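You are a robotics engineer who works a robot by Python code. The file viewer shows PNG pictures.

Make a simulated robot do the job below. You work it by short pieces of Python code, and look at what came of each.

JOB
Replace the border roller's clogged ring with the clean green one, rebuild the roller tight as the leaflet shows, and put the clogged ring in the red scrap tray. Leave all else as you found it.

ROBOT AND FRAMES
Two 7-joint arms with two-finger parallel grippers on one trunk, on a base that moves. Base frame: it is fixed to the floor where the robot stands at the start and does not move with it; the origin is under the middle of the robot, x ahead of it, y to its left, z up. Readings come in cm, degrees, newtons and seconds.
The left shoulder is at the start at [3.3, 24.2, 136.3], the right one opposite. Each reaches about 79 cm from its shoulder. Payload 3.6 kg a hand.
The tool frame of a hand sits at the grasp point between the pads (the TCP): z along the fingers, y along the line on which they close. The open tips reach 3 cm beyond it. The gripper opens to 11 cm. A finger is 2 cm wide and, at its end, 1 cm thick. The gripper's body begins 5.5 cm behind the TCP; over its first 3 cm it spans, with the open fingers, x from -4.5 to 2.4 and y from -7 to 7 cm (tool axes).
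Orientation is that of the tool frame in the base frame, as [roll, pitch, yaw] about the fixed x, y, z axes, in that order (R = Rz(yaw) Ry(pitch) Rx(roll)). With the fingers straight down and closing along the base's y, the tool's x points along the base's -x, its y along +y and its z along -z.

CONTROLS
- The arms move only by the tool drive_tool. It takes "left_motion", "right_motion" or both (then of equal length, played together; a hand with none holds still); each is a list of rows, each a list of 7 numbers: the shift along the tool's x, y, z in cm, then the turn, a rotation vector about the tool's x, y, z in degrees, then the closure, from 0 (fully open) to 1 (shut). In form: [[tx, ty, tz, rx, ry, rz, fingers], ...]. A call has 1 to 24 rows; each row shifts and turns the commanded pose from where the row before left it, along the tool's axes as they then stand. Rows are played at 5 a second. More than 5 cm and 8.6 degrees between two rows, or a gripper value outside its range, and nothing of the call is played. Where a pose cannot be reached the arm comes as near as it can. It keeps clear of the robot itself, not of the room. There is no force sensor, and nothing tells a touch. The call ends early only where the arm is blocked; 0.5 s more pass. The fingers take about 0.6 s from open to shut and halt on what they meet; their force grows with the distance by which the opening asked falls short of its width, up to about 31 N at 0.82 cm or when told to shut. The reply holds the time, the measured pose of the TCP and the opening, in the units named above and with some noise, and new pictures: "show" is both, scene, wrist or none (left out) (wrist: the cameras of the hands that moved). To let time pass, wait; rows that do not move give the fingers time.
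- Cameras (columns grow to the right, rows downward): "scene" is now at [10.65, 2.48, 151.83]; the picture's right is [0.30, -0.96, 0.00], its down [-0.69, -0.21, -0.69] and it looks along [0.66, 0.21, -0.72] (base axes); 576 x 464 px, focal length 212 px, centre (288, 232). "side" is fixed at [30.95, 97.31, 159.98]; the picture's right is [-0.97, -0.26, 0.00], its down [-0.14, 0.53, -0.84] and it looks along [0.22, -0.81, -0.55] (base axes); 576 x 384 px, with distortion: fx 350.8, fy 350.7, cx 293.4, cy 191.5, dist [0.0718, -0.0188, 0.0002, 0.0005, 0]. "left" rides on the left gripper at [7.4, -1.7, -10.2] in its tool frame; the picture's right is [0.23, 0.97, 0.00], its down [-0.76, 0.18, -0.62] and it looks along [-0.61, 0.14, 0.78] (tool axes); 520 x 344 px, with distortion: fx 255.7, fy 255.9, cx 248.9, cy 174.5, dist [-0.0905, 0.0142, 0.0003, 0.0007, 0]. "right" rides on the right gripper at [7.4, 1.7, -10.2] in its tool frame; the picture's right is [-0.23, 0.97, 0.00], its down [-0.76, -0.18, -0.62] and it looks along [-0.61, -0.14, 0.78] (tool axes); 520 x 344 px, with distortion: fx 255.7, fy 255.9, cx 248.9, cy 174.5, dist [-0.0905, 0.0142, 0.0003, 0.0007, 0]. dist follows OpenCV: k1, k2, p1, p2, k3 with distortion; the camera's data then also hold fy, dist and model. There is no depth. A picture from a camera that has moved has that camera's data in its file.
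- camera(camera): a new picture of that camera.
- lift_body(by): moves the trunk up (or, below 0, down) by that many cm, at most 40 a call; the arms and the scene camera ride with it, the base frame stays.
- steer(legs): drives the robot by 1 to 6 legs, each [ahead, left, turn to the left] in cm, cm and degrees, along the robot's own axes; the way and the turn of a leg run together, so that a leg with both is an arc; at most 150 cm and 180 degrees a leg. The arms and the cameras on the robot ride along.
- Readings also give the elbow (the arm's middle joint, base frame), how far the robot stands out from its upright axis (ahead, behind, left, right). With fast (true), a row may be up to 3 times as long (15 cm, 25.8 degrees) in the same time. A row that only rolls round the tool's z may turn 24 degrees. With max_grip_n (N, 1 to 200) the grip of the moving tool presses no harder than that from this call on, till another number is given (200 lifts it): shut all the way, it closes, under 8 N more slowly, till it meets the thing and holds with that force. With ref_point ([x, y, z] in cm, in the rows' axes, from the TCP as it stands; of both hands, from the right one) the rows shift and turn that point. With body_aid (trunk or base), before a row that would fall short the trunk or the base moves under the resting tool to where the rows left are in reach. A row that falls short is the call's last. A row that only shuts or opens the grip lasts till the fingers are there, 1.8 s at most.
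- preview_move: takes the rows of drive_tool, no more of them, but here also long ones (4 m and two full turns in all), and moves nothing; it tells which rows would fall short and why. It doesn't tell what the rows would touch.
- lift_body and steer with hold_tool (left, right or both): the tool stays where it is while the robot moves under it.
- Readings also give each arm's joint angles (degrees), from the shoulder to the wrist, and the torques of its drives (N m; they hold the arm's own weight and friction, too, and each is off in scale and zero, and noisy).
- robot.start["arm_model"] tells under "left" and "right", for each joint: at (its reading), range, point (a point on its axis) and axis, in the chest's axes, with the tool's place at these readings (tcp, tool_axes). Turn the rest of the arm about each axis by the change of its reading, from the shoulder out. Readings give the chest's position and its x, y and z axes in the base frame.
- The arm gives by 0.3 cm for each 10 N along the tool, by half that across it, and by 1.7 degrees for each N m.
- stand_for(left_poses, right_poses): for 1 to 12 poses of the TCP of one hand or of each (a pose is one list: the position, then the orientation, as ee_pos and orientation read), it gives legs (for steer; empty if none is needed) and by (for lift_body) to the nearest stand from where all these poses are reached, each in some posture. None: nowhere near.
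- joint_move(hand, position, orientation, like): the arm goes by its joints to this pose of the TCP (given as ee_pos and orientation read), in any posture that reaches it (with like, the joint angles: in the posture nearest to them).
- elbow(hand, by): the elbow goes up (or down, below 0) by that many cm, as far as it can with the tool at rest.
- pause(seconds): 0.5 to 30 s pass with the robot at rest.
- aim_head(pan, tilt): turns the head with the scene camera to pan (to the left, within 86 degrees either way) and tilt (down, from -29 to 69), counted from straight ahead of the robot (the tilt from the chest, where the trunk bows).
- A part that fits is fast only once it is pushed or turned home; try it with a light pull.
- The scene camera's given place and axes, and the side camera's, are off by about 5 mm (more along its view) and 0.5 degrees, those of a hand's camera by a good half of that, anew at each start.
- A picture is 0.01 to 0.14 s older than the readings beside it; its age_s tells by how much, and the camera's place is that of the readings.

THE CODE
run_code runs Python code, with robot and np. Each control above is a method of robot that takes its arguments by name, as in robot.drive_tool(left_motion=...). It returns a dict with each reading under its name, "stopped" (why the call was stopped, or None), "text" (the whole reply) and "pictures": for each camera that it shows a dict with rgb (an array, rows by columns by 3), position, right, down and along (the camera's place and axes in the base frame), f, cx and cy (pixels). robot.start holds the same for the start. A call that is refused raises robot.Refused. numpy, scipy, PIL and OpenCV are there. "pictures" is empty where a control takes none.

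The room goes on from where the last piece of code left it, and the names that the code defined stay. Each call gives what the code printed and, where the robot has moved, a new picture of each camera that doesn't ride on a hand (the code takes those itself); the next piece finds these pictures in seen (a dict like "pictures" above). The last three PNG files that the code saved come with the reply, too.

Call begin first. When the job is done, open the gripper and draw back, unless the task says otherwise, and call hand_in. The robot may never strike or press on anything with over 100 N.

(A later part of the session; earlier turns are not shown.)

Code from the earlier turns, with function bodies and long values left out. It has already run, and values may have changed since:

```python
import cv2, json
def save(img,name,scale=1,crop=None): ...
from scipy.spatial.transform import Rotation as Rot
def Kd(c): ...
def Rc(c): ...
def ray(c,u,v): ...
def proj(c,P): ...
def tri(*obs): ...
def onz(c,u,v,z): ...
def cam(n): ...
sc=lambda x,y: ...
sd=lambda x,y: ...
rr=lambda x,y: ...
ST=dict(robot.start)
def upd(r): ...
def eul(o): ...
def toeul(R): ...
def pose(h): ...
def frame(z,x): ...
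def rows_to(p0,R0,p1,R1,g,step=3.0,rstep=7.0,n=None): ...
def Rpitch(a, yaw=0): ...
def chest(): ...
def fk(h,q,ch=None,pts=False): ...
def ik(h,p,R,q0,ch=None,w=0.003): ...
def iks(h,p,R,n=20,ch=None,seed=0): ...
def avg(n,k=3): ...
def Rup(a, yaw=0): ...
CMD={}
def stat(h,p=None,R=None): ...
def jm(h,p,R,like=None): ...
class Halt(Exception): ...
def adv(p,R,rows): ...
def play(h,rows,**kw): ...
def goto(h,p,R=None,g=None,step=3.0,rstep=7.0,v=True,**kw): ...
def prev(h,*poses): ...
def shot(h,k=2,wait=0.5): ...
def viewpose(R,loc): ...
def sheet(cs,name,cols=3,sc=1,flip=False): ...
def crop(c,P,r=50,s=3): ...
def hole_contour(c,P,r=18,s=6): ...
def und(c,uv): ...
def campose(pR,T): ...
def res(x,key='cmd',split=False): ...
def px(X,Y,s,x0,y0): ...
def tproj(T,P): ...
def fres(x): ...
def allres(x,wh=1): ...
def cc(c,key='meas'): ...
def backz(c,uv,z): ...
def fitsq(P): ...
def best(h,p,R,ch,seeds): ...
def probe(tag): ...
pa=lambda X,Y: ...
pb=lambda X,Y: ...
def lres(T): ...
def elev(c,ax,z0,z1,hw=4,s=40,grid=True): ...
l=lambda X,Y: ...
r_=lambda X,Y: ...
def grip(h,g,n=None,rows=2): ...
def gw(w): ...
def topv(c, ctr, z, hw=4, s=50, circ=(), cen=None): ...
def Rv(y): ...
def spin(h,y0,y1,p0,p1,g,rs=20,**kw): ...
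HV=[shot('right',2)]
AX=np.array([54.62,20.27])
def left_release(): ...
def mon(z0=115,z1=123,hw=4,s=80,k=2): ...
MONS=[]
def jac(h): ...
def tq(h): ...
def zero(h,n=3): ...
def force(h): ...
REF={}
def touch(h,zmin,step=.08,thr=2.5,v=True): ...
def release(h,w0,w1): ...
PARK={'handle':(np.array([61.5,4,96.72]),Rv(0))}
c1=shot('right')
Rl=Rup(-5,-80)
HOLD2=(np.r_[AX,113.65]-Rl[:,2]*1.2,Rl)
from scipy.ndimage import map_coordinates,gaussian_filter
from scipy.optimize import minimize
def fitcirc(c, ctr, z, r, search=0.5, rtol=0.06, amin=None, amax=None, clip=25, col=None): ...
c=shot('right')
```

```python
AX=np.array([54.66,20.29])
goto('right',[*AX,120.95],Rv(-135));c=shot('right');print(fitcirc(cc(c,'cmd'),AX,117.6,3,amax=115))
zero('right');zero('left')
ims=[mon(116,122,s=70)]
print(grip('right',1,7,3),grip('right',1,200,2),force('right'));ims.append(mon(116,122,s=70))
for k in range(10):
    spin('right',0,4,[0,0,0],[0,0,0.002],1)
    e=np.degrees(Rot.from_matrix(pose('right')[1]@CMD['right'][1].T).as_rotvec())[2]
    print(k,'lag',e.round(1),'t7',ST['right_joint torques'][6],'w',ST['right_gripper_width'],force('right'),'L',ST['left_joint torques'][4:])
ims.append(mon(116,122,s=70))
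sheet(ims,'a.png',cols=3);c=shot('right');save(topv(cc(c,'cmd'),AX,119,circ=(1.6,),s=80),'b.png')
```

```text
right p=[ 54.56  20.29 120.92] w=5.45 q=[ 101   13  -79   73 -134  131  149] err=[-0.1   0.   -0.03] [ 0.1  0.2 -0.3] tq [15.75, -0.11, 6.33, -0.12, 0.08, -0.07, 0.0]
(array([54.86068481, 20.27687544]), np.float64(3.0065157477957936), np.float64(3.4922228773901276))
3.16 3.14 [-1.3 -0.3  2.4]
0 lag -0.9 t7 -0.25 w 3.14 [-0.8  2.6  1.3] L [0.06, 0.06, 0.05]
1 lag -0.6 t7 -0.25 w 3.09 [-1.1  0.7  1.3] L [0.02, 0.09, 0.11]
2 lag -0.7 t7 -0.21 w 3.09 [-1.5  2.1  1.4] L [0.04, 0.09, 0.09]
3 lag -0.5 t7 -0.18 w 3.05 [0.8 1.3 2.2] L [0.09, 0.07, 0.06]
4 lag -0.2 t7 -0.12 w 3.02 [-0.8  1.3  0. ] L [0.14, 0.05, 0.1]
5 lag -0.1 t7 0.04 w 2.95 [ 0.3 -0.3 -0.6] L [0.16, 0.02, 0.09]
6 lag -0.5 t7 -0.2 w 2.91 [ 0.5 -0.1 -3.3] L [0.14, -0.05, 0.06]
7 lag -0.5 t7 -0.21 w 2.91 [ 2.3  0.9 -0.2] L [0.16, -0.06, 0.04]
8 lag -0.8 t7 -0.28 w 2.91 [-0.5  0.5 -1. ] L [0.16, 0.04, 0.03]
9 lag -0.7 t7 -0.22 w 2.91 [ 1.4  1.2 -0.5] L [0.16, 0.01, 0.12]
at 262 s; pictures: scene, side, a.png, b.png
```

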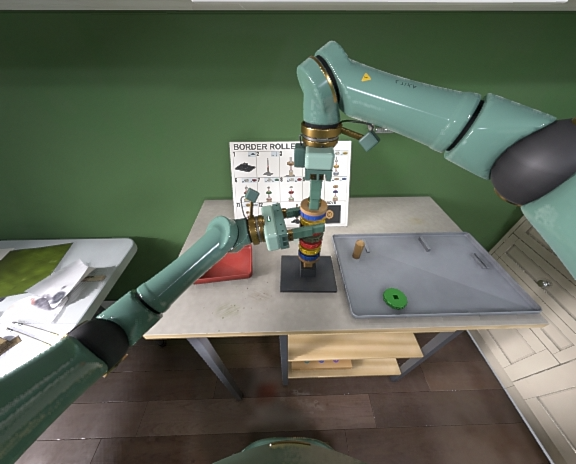

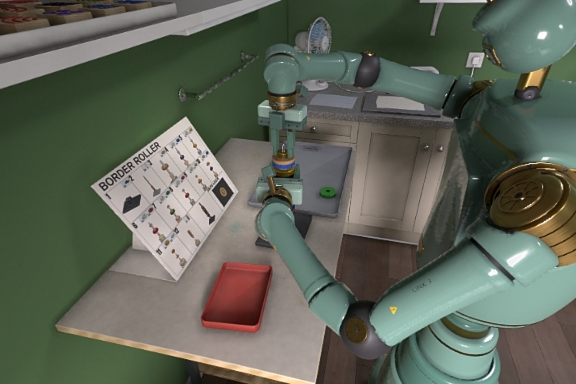

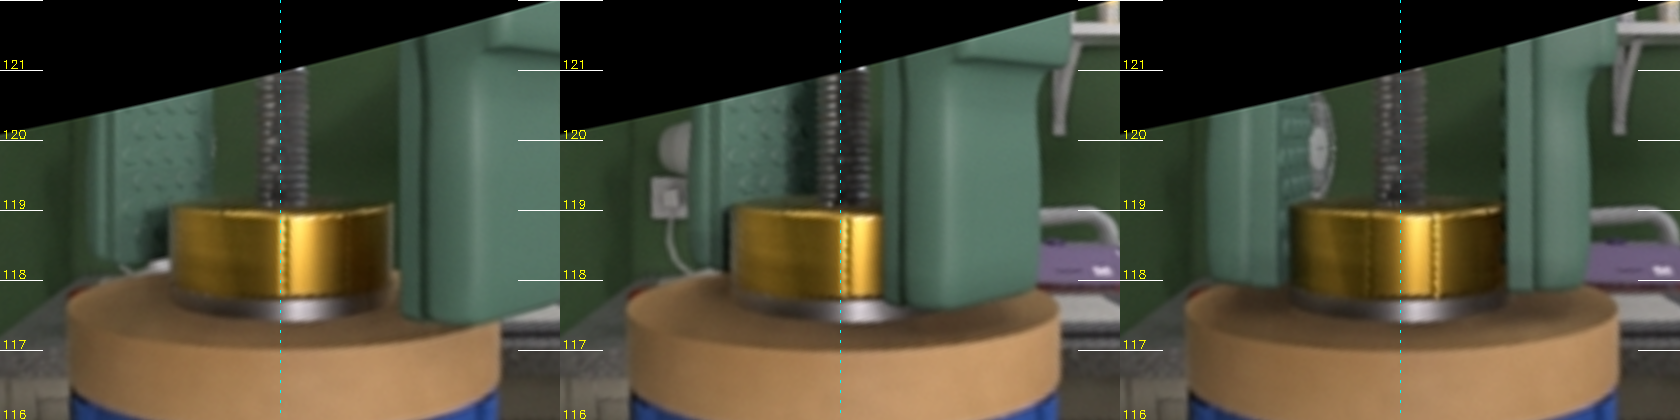

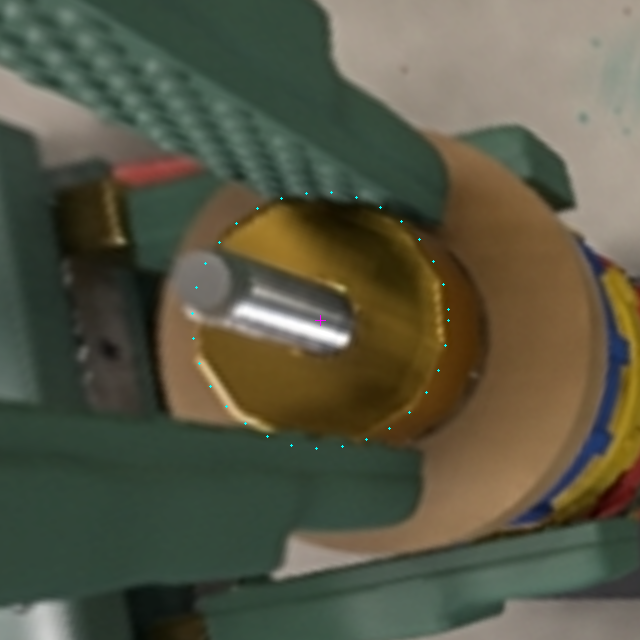

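```python
ims=[]
for k in range(9):
    f=force('right');dz=float(np.clip(0.01+0.015*(-f[2]),-.05,.15))
    spin('right',0,30,[0,0,0],[0,0,dz],1,rs=15)
    e=np.degrees(Rot.from_matrix(pose('right')[1]@CMD['right'][1].T).as_rotvec())[2]
    print(k,'z',CMD['right'][0][2].round(2),'lag',e.round(1),'t7',ST['right_joint torques'][6],'q7',ST['right_joint angles'][6],'w',ST['right_gripper_width'],force('right'),'L',force('left'))
    if k in(2,4,5,8): ims.append(mon(116,122,s=70))
sheet(ims,'a.png',cols=2)
```

```text
0 z 120.98 lag -0.2 t7 -0.12 q7 83.4 w 2.91 [ 1.7 -0.4  2.2] L [-1.1  0.5  0.1]
1 z 120.96 lag -0.1 t7 -0.08 q7 54.1 w 2.91 [ 2.7  0.4 -0.8] L [-1.7 -0.2  0.5]
2 z 120.98 lag -0.0 t7 -0.05 q7 25.3 w 2.91 [ 2.4 -0.8 -1. ] L [-1.8  1.   0.5]
3 z 121.01 lag 0.1 t7 -0.11 q7 -3.6 w 2.91 [ 1.9 -1.3 -1.5] L [-0.2 -0.4  0.4]
4 z 121.04 lag 0.1 t7 -0.05 q7 -32.7 w 2.91 [-0.5 -1.2 -1.3] L [0.  1.  0.3]
5 z 121.07 lag -0.2 t7 0.0 q7 -62.2 w 2.91 [ 0.9 -2.7 -1.3] L [ 0.5 -0.7  0.6]
6 z 121.1 lag -0.1 t7 0.01 q7 -92.0 w 2.91 [-0.5 -1.4 -0.1] L [ 0.  -0.9  0.4]
7 z 121.11 lag -0.0 t7 -0.03 q7 -122.1 w 2.91 [ 1.4 -0.7 -1.3] L [-0.8 -0.6  0.6]
8 z 121.14 lag -0.1 t7 -0.02 q7 -151.9 w 2.91 [ 0.7 -1.1 -1.3] L [-0.1  0.2  0.3]
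at 270 s; pictures: scene, side, a.png
```

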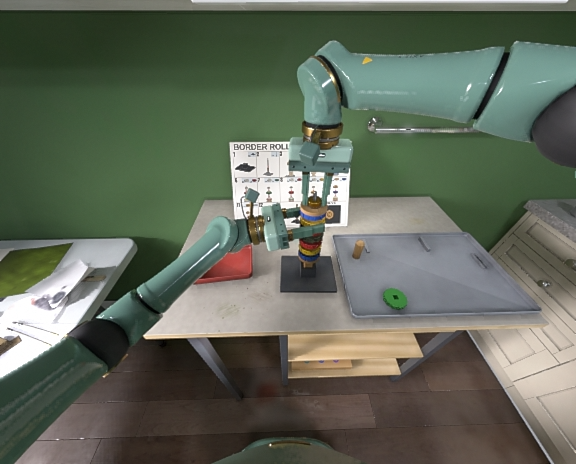

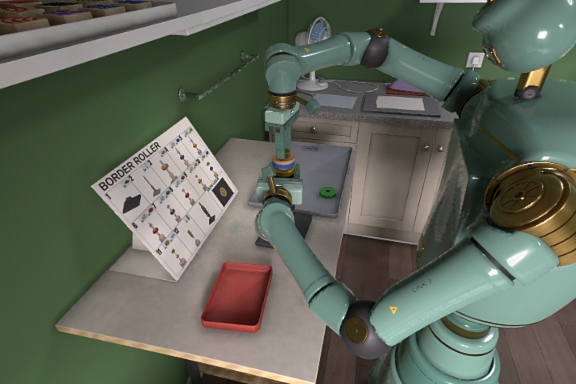

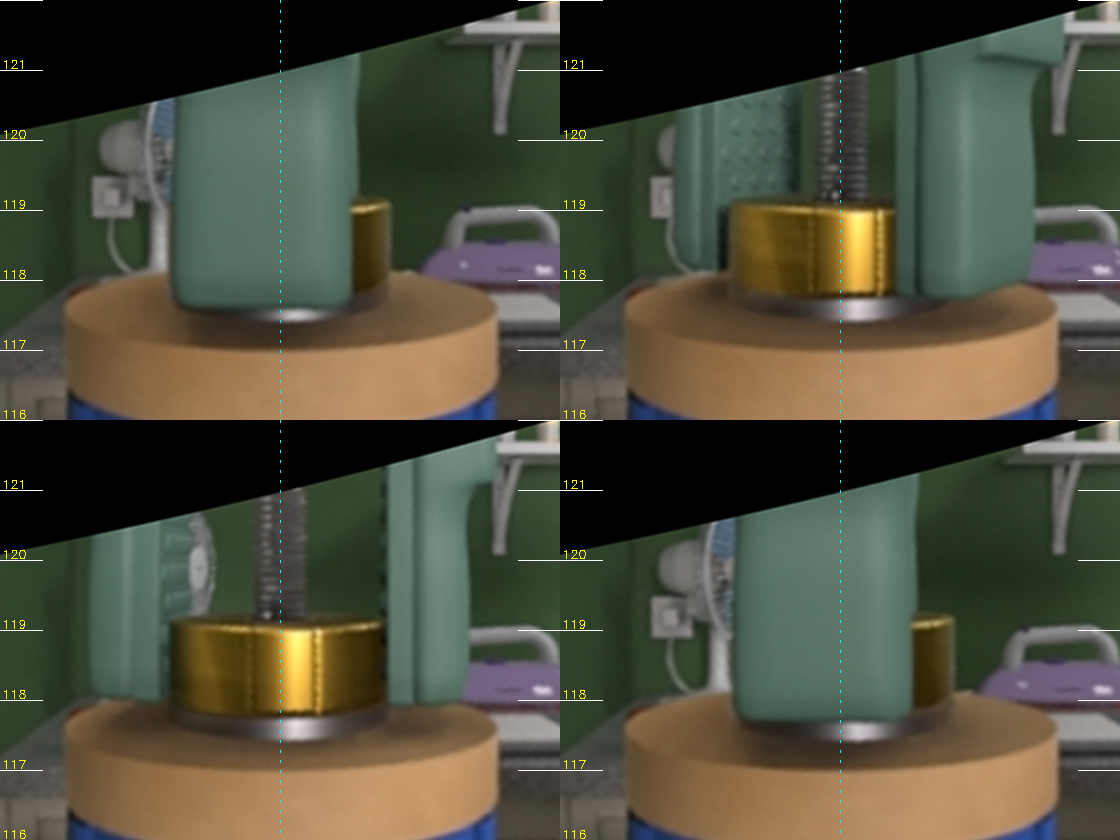

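```python
def yawnow(h='right'):
    x=CMD[h][1][:,0];return np.degrees(np.arctan2(x[1],x[0]))
print(yawnow(),np.degrees(np.arccos(-CMD['right'][1][2,2])))
def nutz(c):
    s=80;im=elev(cc(c,'cmd'),AX,116,123,hw=2,s=s,grid=False).astype(float)
    g=(im[...,0]-im[...,2]*1.0)/(im[...,0]+20);gold=(g>0.6)&(im[...,0]>im[...,1])
    col=gold[:,int(.9*s):int(1.5*s)].mean(1)>.5;i=np.where(col)[0]
    return (round(123-i.max()/s,3),round(123-i.min()/s,3)) if len(i) else None
TURN=290.
def unstroke(rise,ang=315):
    grip('right',gw(4.6),None,2)
    spin('right',0,-ang,[0,0,0],[0,0,0],gw(4.6),rs=23)
    im=mon(116,122,s=70);z=nutz(MONS[-1]);zero('right',1)
    w=grip('right',1,20,2)
    spin('right',0,ang,[0,0,0],[0,0,rise],1,rs=23)
    print('nutz',z,'w',w,ST['right_gripper_width'],'z',CMD['right'][0][2].round(2),force('right'),'t7',ST['right_joint torques'][6],'q7',ST['right_joint angles'][6],ST['clock'])
    return im
ims=[]
for k in range(3): ims.append(unstroke(.12));TURN+=315
sheet(ims,'a.png',cols=3)
```

```text
175.00000000000003 1.9090959104164224e-06
nutz (np.float64(117.925), np.float64(119.038)) w 2.91 2.91 z 121.26 [-0.1 -0.2  6.4] t7 -0.05 q7 -151.8 279.2
nutz (np.float64(118.038), np.float64(119.15)) w 2.9 2.9 z 121.38 [ 1.7 -1.9  0.1] t7 -0.01 q7 -152.2 288.7
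nutz (np.float64(118.162), np.float64(119.275)) w 2.92 2.92 z 121.5 [ 1.6 -0.9 -2.4] t7 -0.12 q7 -152.4 298.2
at 298 s; pictures: scene, side, a.png
```

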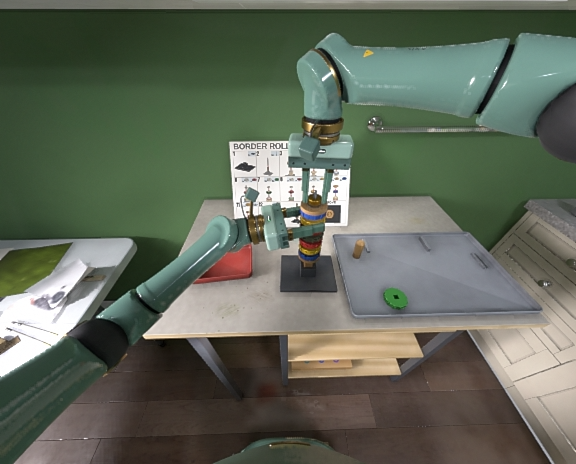

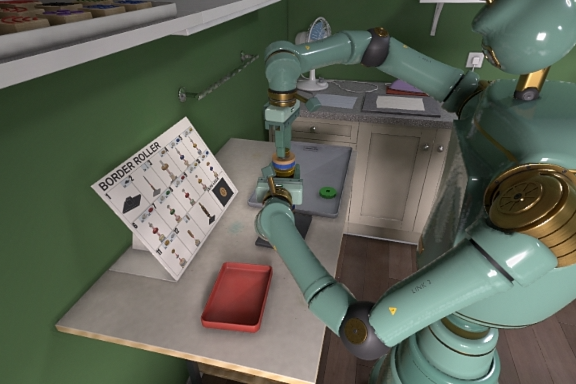

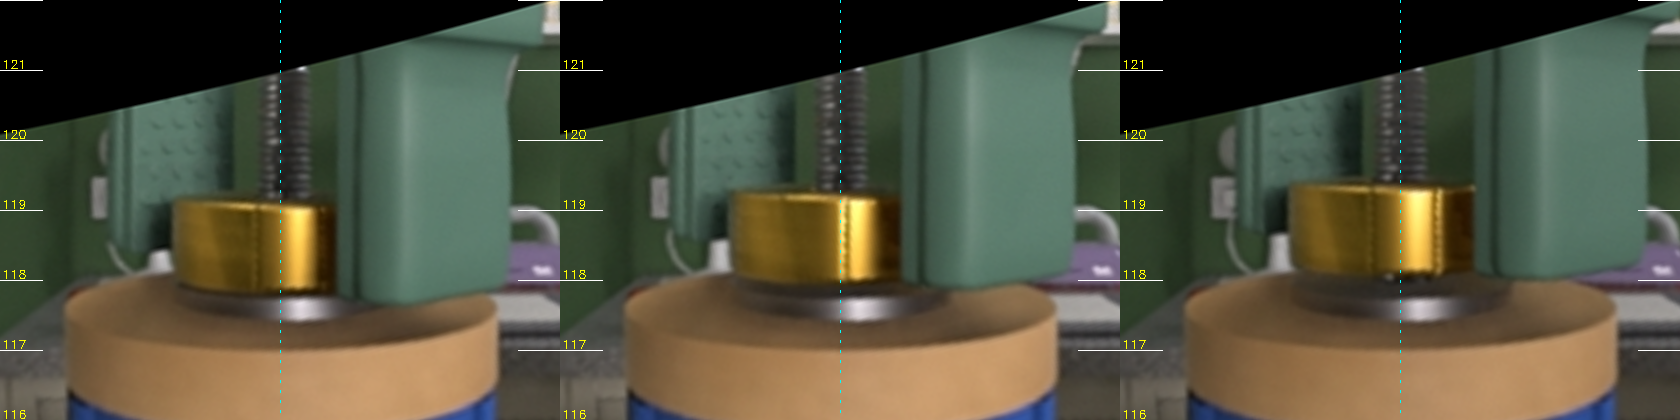

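```python
def pulltest(d=.2):
    zero('right',1);p=CMD['right'][0].copy()
    goto('right',p+[0,0,d],v=False);f=force('right')[2]
    goto('right',p,v=False);return f
goto('right',CMD['right'][0]-[0,0,.06],v=False)
ims=[]
for k in range(8):
    f=pulltest();print('pull',f,end=' ')
    if f<2: print('FREE?');break
    ims.append(unstroke(.109));TURN+=315
if ims: sheet(ims[-3:],'a.png',cols=3)
```

```text
pull 4.4 nutz (np.float64(118.275), np.float64(119.388)) w 2.91 2.91 z 121.55 [ 1.7 -0.   0.6] t7 -0.05 q7 -152.1 308.8
pull -0.2 FREE?
at 310 s; pictures: scene, side, a.png
```

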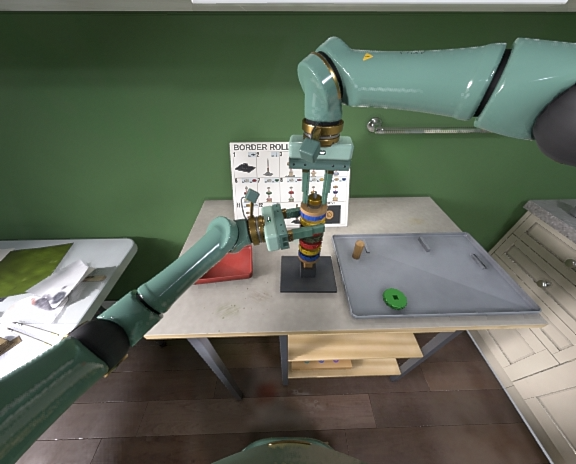

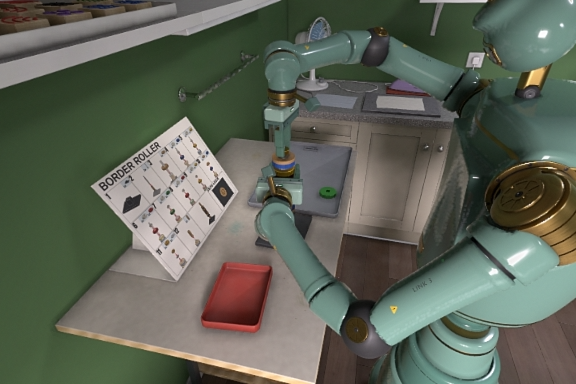

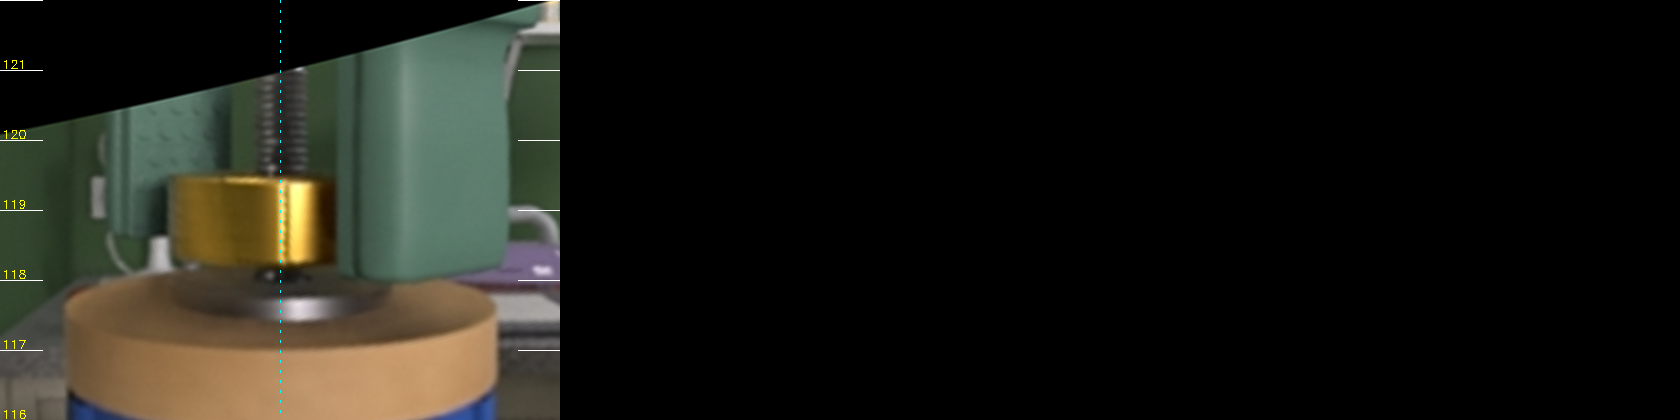

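```python
print(TURN);zero('right',2);ims=[mon(116,122,s=70)]
for dz in(.2,.2,.2,.4,.5,.5,.5,.5,.6):
    goto('right',CMD['right'][0]+[0,0,dz],v=False);f=force('right');print(CMD['right'][0][2].round(2),f)
    ims.append(mon(116,122,s=70))
    if f[2]>4: print('held');break
sheet(ims[::2],'a.png',cols=3)
c=shot('right');REF['nut_off']=c;save(c['rgb'],'b.png',4,(150,60,370,240))
```

```text
1550.0
121.75 [-2.  -0.2  0.6]
121.95 [-1.2 -0.1  0.3]
122.15 [-1.9 -0.   0.5]
122.55 [-0.6  0.8  0.5]
123.05 [-1.5 -0.6 -0.3]
123.55 [-0.9  0.7  1. ]
124.05 [-1.7  0.  -0.1]
124.55 [-1.2  0.1 -1.1]
125.15 [-1.2 -0.3 -0.6]
at 317 s; pictures: scene, side, a.png, b.png
```

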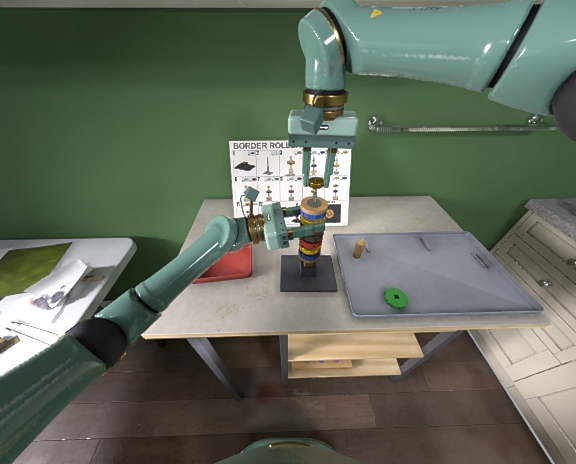

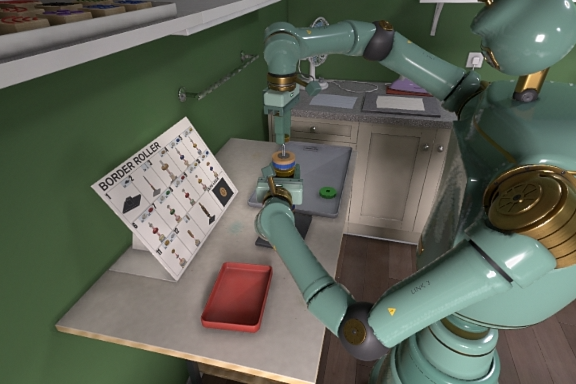

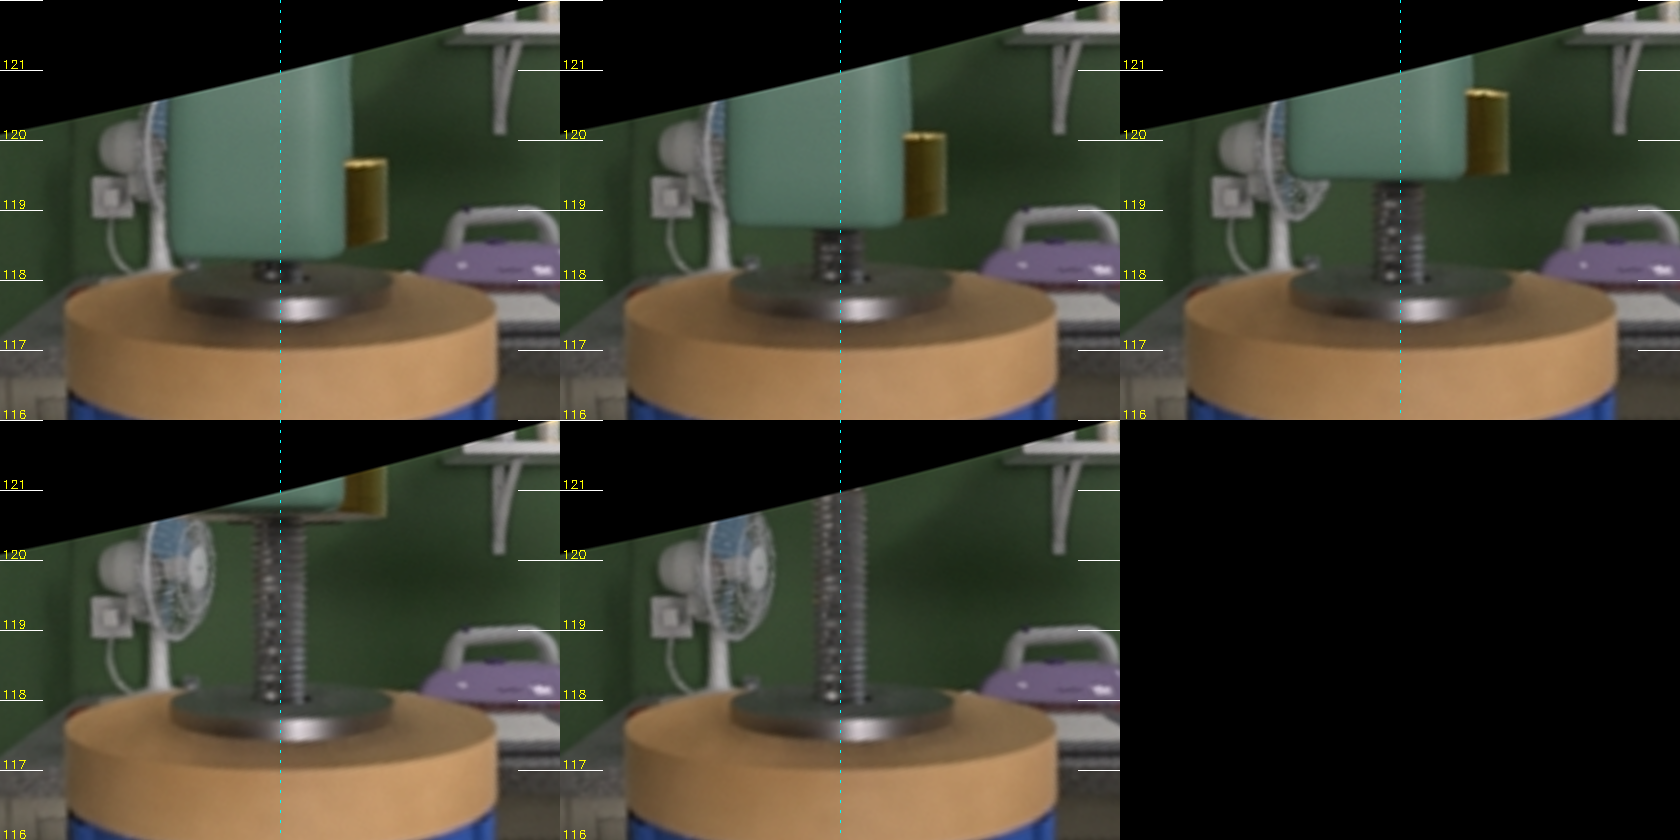

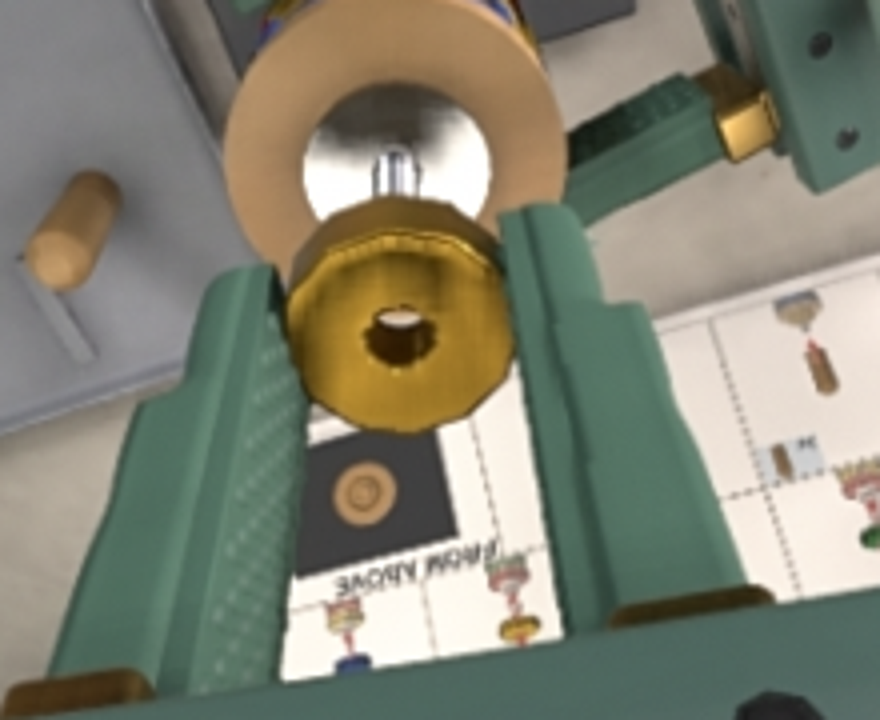

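```python
goto('right',[*AX,126.5],v=False)
spin('right',175,10,[0,0,0],[0,0,0],1)
goto('right',[54,8,126.5],Rv(0),v=False)
goto('right',[53,3.5,110],Rv(0),v=False)
goto('right',[53,3.5,97],Rv(0))
goto('right',[53,3.5,95.8],step=.5)
print(touch('right',95.0));stat('right')
c=shot('right');save(c['rgb'],'a.png',2)
```

```text
right p=[52.88  3.38 97.13] w=2.91 q=[  89   40 -104   89 -119   86   26] err=[-0.12 -0.12  0.13] [ 0.2  0.1 -0. ] tq [15.13, 0.09, 6.85, 0.53, 0.09, 0.02, -0.03]
right p=[53.05  3.48 95.91] w=2.91 q=[  87   39 -104   88 -120   85   26] err=[ 0.05 -0.02  0.11] [ 0.2  0.1 -0. ] tq [14.7, 0.29, 6.84, 0.79, -0.01, -0.04, 0.02]
[(95.72, [0.7, 0.0, -0.8]), (95.64, [0.6, 0.3, -0.7]), (95.56, [0.5, 0.5, -0.5]), (95.48, [0.7, 0.7, -0.2]), (95.4, [0.6, 0.3, -0.8]), (95.32, [-0.1, 0.6, -2.1]), (95.24, [-0.6, 3.1, -4.3])]
True
right p=[52.99  3.44 95.46] w=2.91 q=[  86   39 -104   88 -120   84   26] err=[-0.01 -0.06  0.22] [-0.   0.   0.1] tq [12.84, -1.55, 6.04, 1.6, 0.47, 0.01, 0.06]
at 331 s; pictures: scene, side, a.png
```

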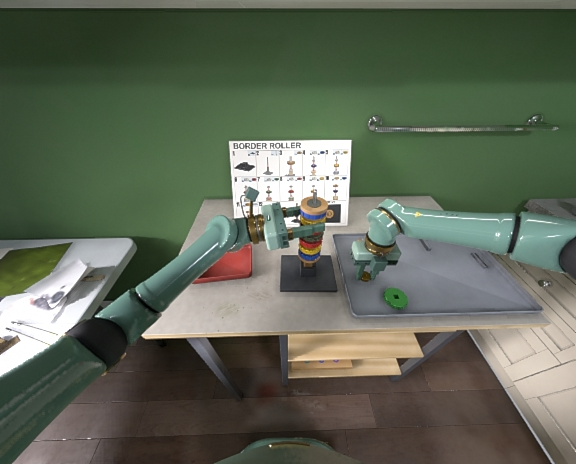

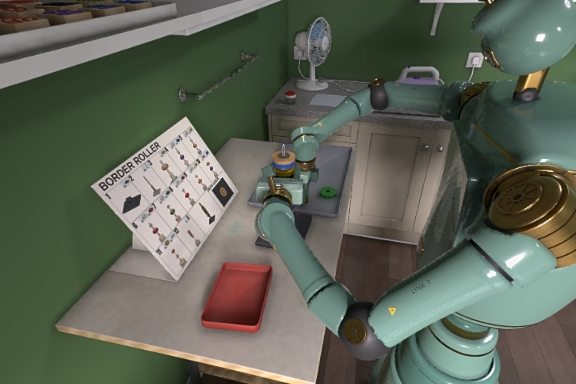

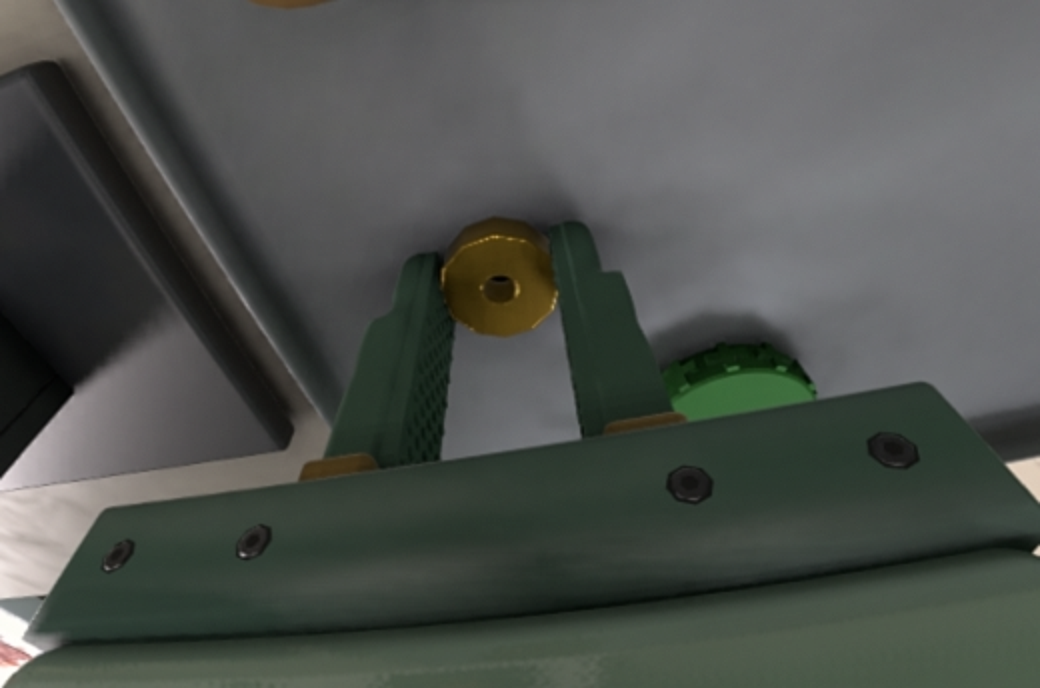

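```python
goto('right',[53,3.5,95.42],v=False);release('right',2.95,5)
PARK['nut']=(np.array([53,3.5,95.42]),Rv(0))
goto('right',[53,3.5,104],step=2,v=False);goto('right',[54,-12,116],Rv(0),g=0)
c=shot('right');
def tmap(c,z=92.35):
    im=topv(c,[55,-12],z,hw=24,s=22)
    for x in range(35,80,5): Y=int((24-(x-55))*22);cv2.line(im,(0,Y),(20,Y),(255,255,0));cv2.putText(im,str(x),(22,Y+4),0,.5,(255,255,0),1)
    for y in range(-35,15,5): X=int((24-(y+12))*22);cv2.line(im,(X,0),(X,20),(255,255,0));cv2.putText(im,str(y),(X-10,35),0,.5,(255,255,0),1)
    return im
save(tmap(cam('scene')),'a.png');save(tmap(cc(c)),'b.png')
```

```text
right p=[ 53.88 -12.05 115.95] w=10.99 q=[ 114   56 -107   84 -114  110   -9] err=[-0.12 -0.05 -0.05] [ 0.3  0.  -0. ] tq [13.61, -3.44, 6.81, -0.55, 0.02, 0.15, -0.01]
at 336 s; pictures: scene, side, a.png, b.png
```

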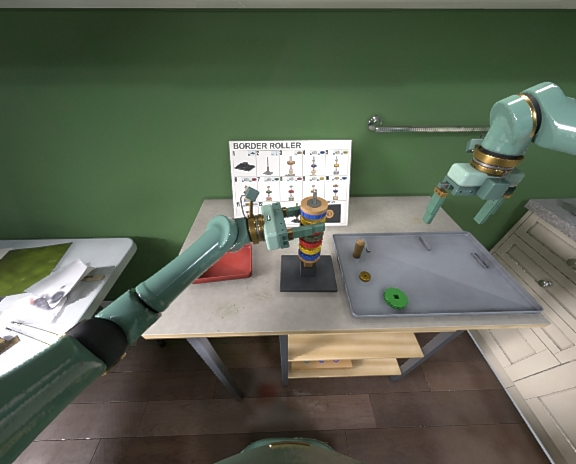

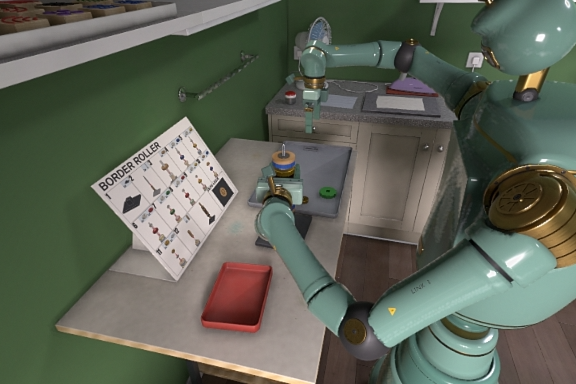

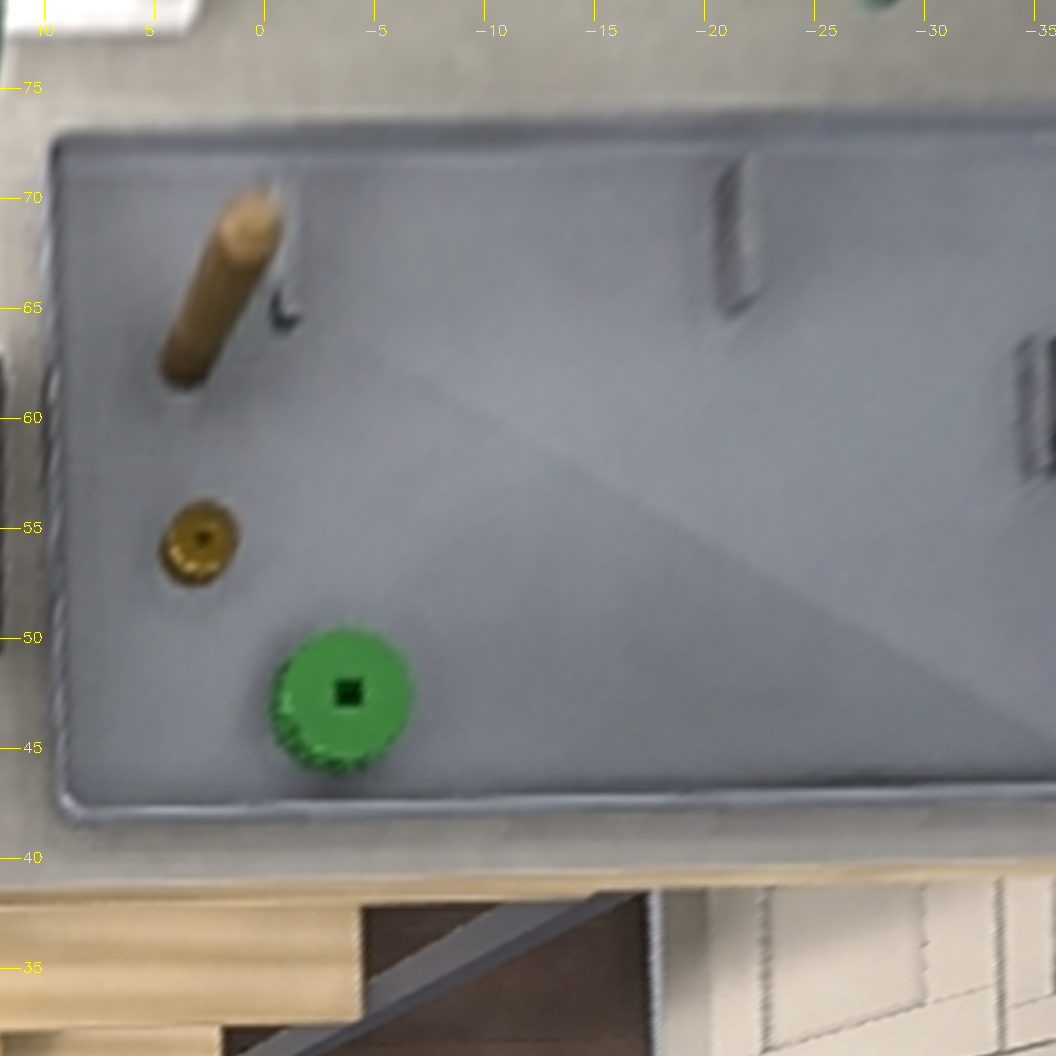

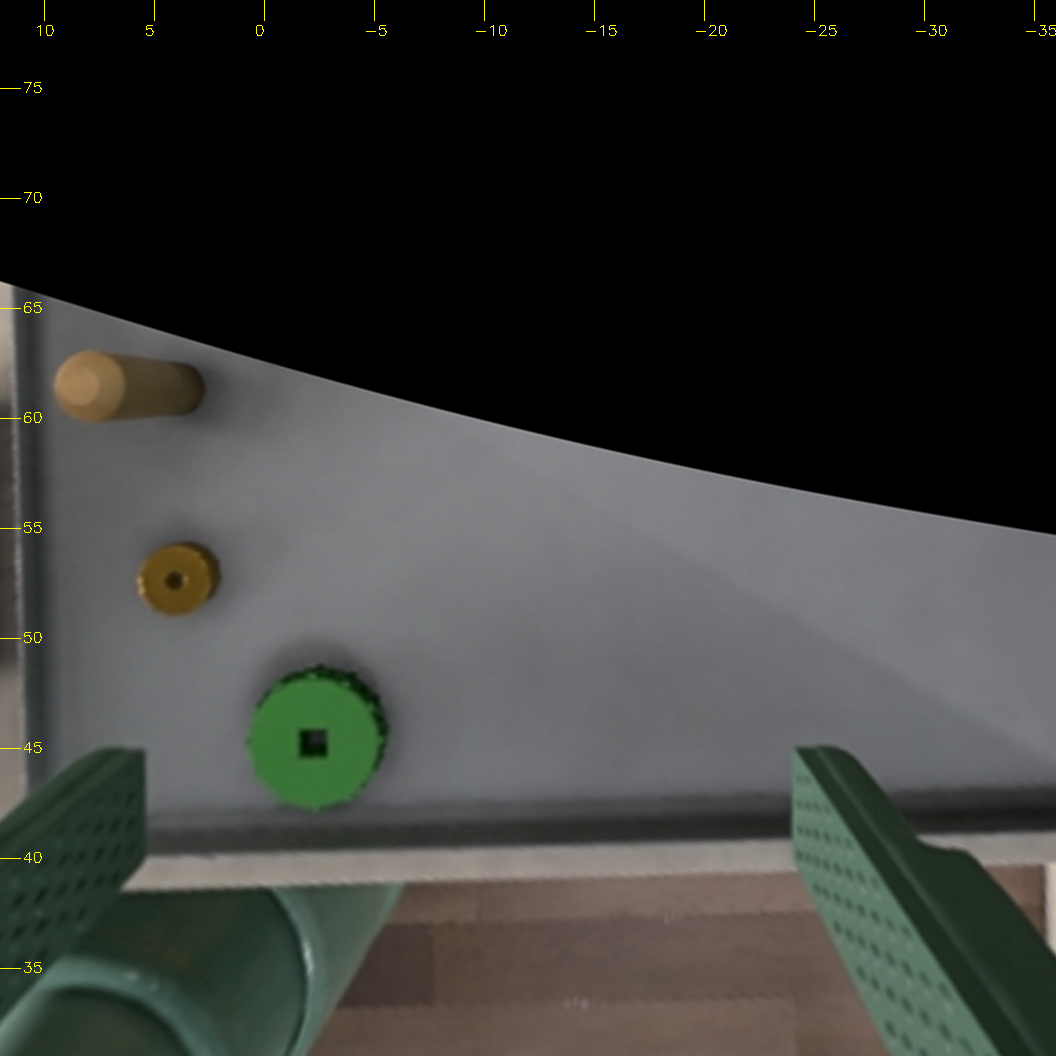

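```python
grip('left',gw(8.5),None,3)
goto('left',CMD['left'][0]-CMD['left'][1][:,2]*8,g=gw(8.5),step=2,v=False)
MON=(np.array([54.0,29.5,113.5]),Rup(-12,-85))
goto('left',*MON,g=0)
goto('right',[54,6,127],Rv(0),g=gw(8),v=False);goto('right',[*AX,126],Rv(0),v=False)
goto('right',[*AX,122],Rv(0),step=1.5);c=shot('right');o=fitcirc(cc(c,'cmd'),AX,117.6,3,amax=125);print(o)
goto('right',[*AX,119.9],Rv(0),step=1);c=shot('right');o=fitcirc(cc(c,'cmd'),AX,117.6,3,amax=125);print(o)
save(mon(107,123,hw=5,s=70),'a.png');save(topv(cc(c,'cmd'),AX,117.6,circ=(3,),cen=o[0],hw=5,s=70),'b.png')
```

```text
left p=[ 54.17  29.62 113.42] w=10.97 q=[ 39  22 -33  84 149 -64 115] err=[ 0.17  0.12 -0.08] [0.2 0.2 0.3] tq [15.14, 1.88, 3.1, 4.51, 0.66, 0.25, 0.0]
right p=[ 54.74  20.42 121.86] w=7.95 q=[ 113   13  -96   72 -110  115   20] err=[ 0.08  0.13 -0.14] [-0.  -0.1 -0.1] tq [16.92, 0.41, 6.27, -1.66, 0.1, 0.03, 0.0]
(array([54.4812596, 20.2157931]), np.float64(3.012730785663793), np.float64(3.6153733082677153))
right p=[ 54.52  20.34 119.88] w=7.95 q=[ 111   14  -96   74 -111  113   22] err=[-0.14  0.05 -0.02] [-0.  -0.1 -0.1] tq [15.57, 0.84, 6.18, -1.19, 0.05, -0.07, 0.02]
(array([54.61324283, 20.20172515]), np.float64(3.007951047754644), np.float64(4.066795344384473))
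at 347 s; pictures: scene, side, a.png, b.png
```

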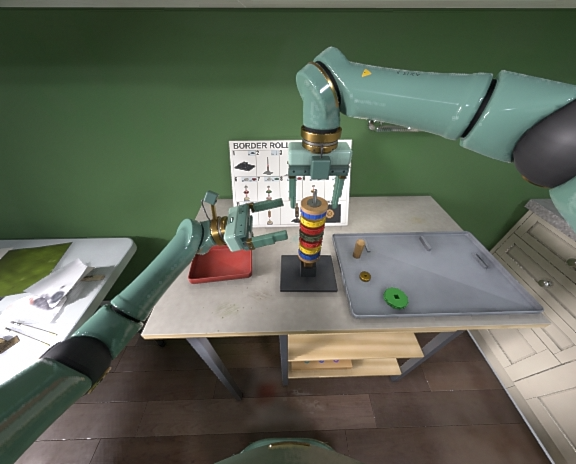

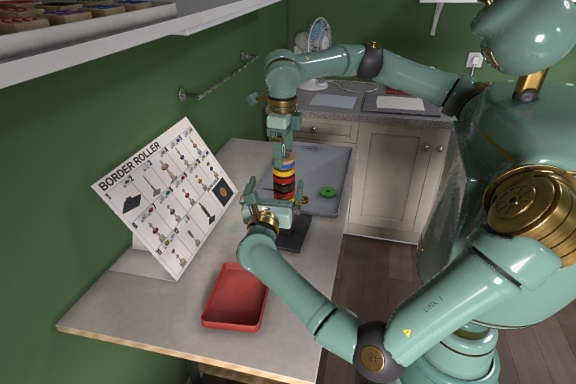

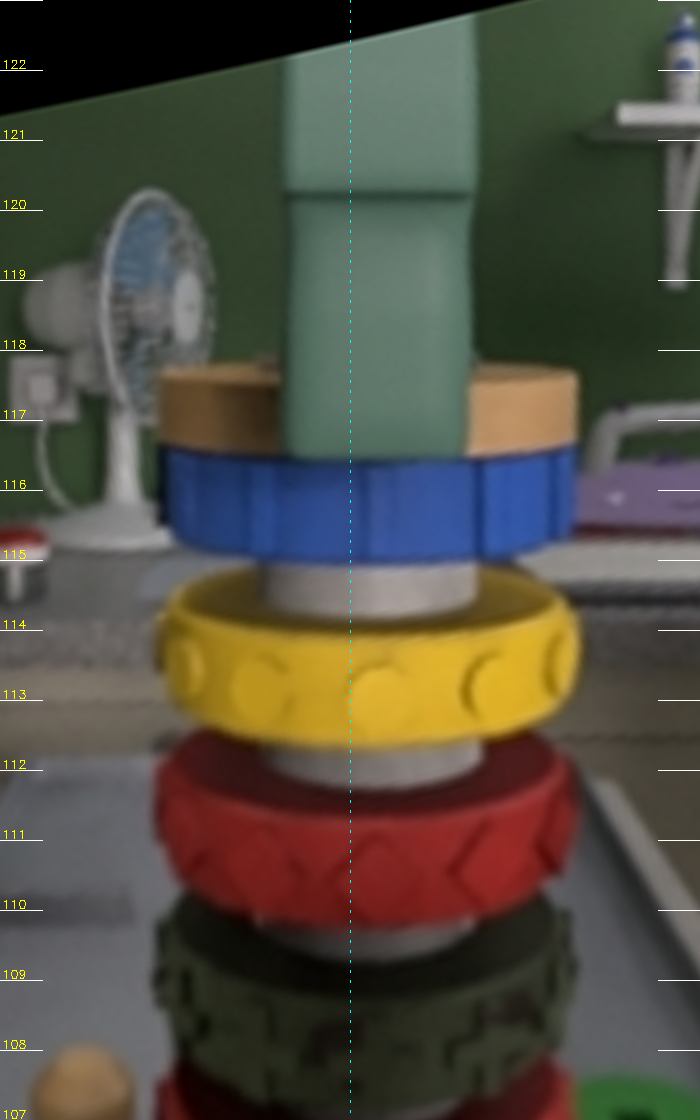

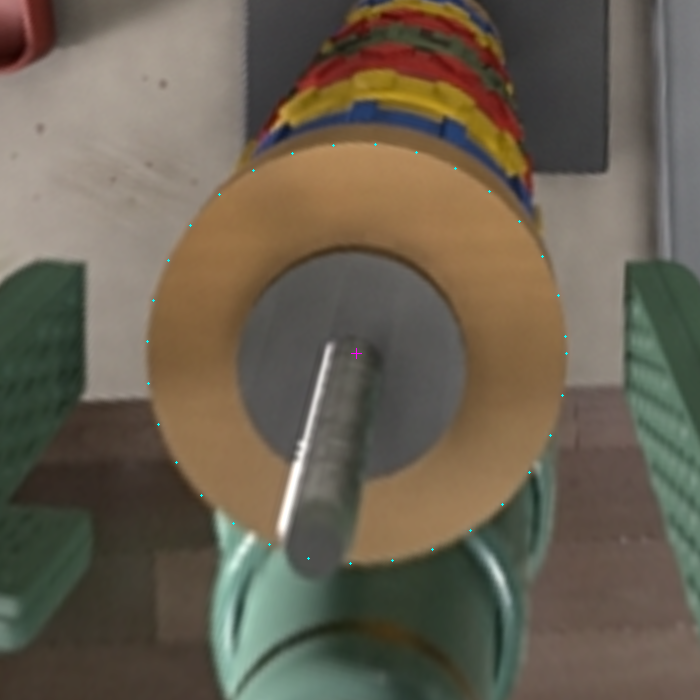

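```python
AX=np.array([54.61,20.23])
goto('right',[*AX,119.9],Rv(0),g=gw(7));zero('right',2)
print(grip('right',1,7,3),grip('right',1,18,2),force('right'));REF['disc_on']=shot('right')
def liftoff(h,dzs,thr=3.5,z0=114,z1=123):
    ims=[]
    for dz in dzs:
        goto(h,CMD[h][0]+[0,0,dz],v=False,step=.5);f=force(h);print(CMD[h][0][2].round(2),f,ST[h+'_gripper_width'])
        ims.append(mon(z0,z1,s=50,k=1))
        if f[2]>thr: print('held');break
    return ims
ims=liftoff('right',(.2,.3,.5,.5,1,1,1,1))
sheet(ims,'a.png',cols=4)
c=shot('right');REF['disc_off']=c;save(c['rgb'],'b.png',4,(130,40,390,240))
```

```text
right p=[ 54.51  20.24 120.02] w=7.03 q=[ 111   14  -96   74 -111  113   23] err=[-0.1   0.01  0.12] [ 0.   0.  -0.1] tq [16.11, 1.26, 6.97, -1.3, 0.08, 0.04, -0.03]
5.93 5.93 [ 0.1 -0.4 -0.5]
120.1 [-0.2 -0.7  1.2] 5.93
120.4 [0.4 0.8 0.8] 5.93
120.9 [-0.2  0.4  1. ] 5.93
121.4 [ 0.1 -0.2  1.9] 5.93
122.4 [-0.3 -0.1  1.4] 5.93
123.4 [-0.1 -0.6  1.2] 5.93
124.4 [ 0.4 -0.8  0.5] 5.93
125.4 [-0.3 -0.4  0.1] 5.93
at 358 s; pictures: scene, side, a.png, b.png
```

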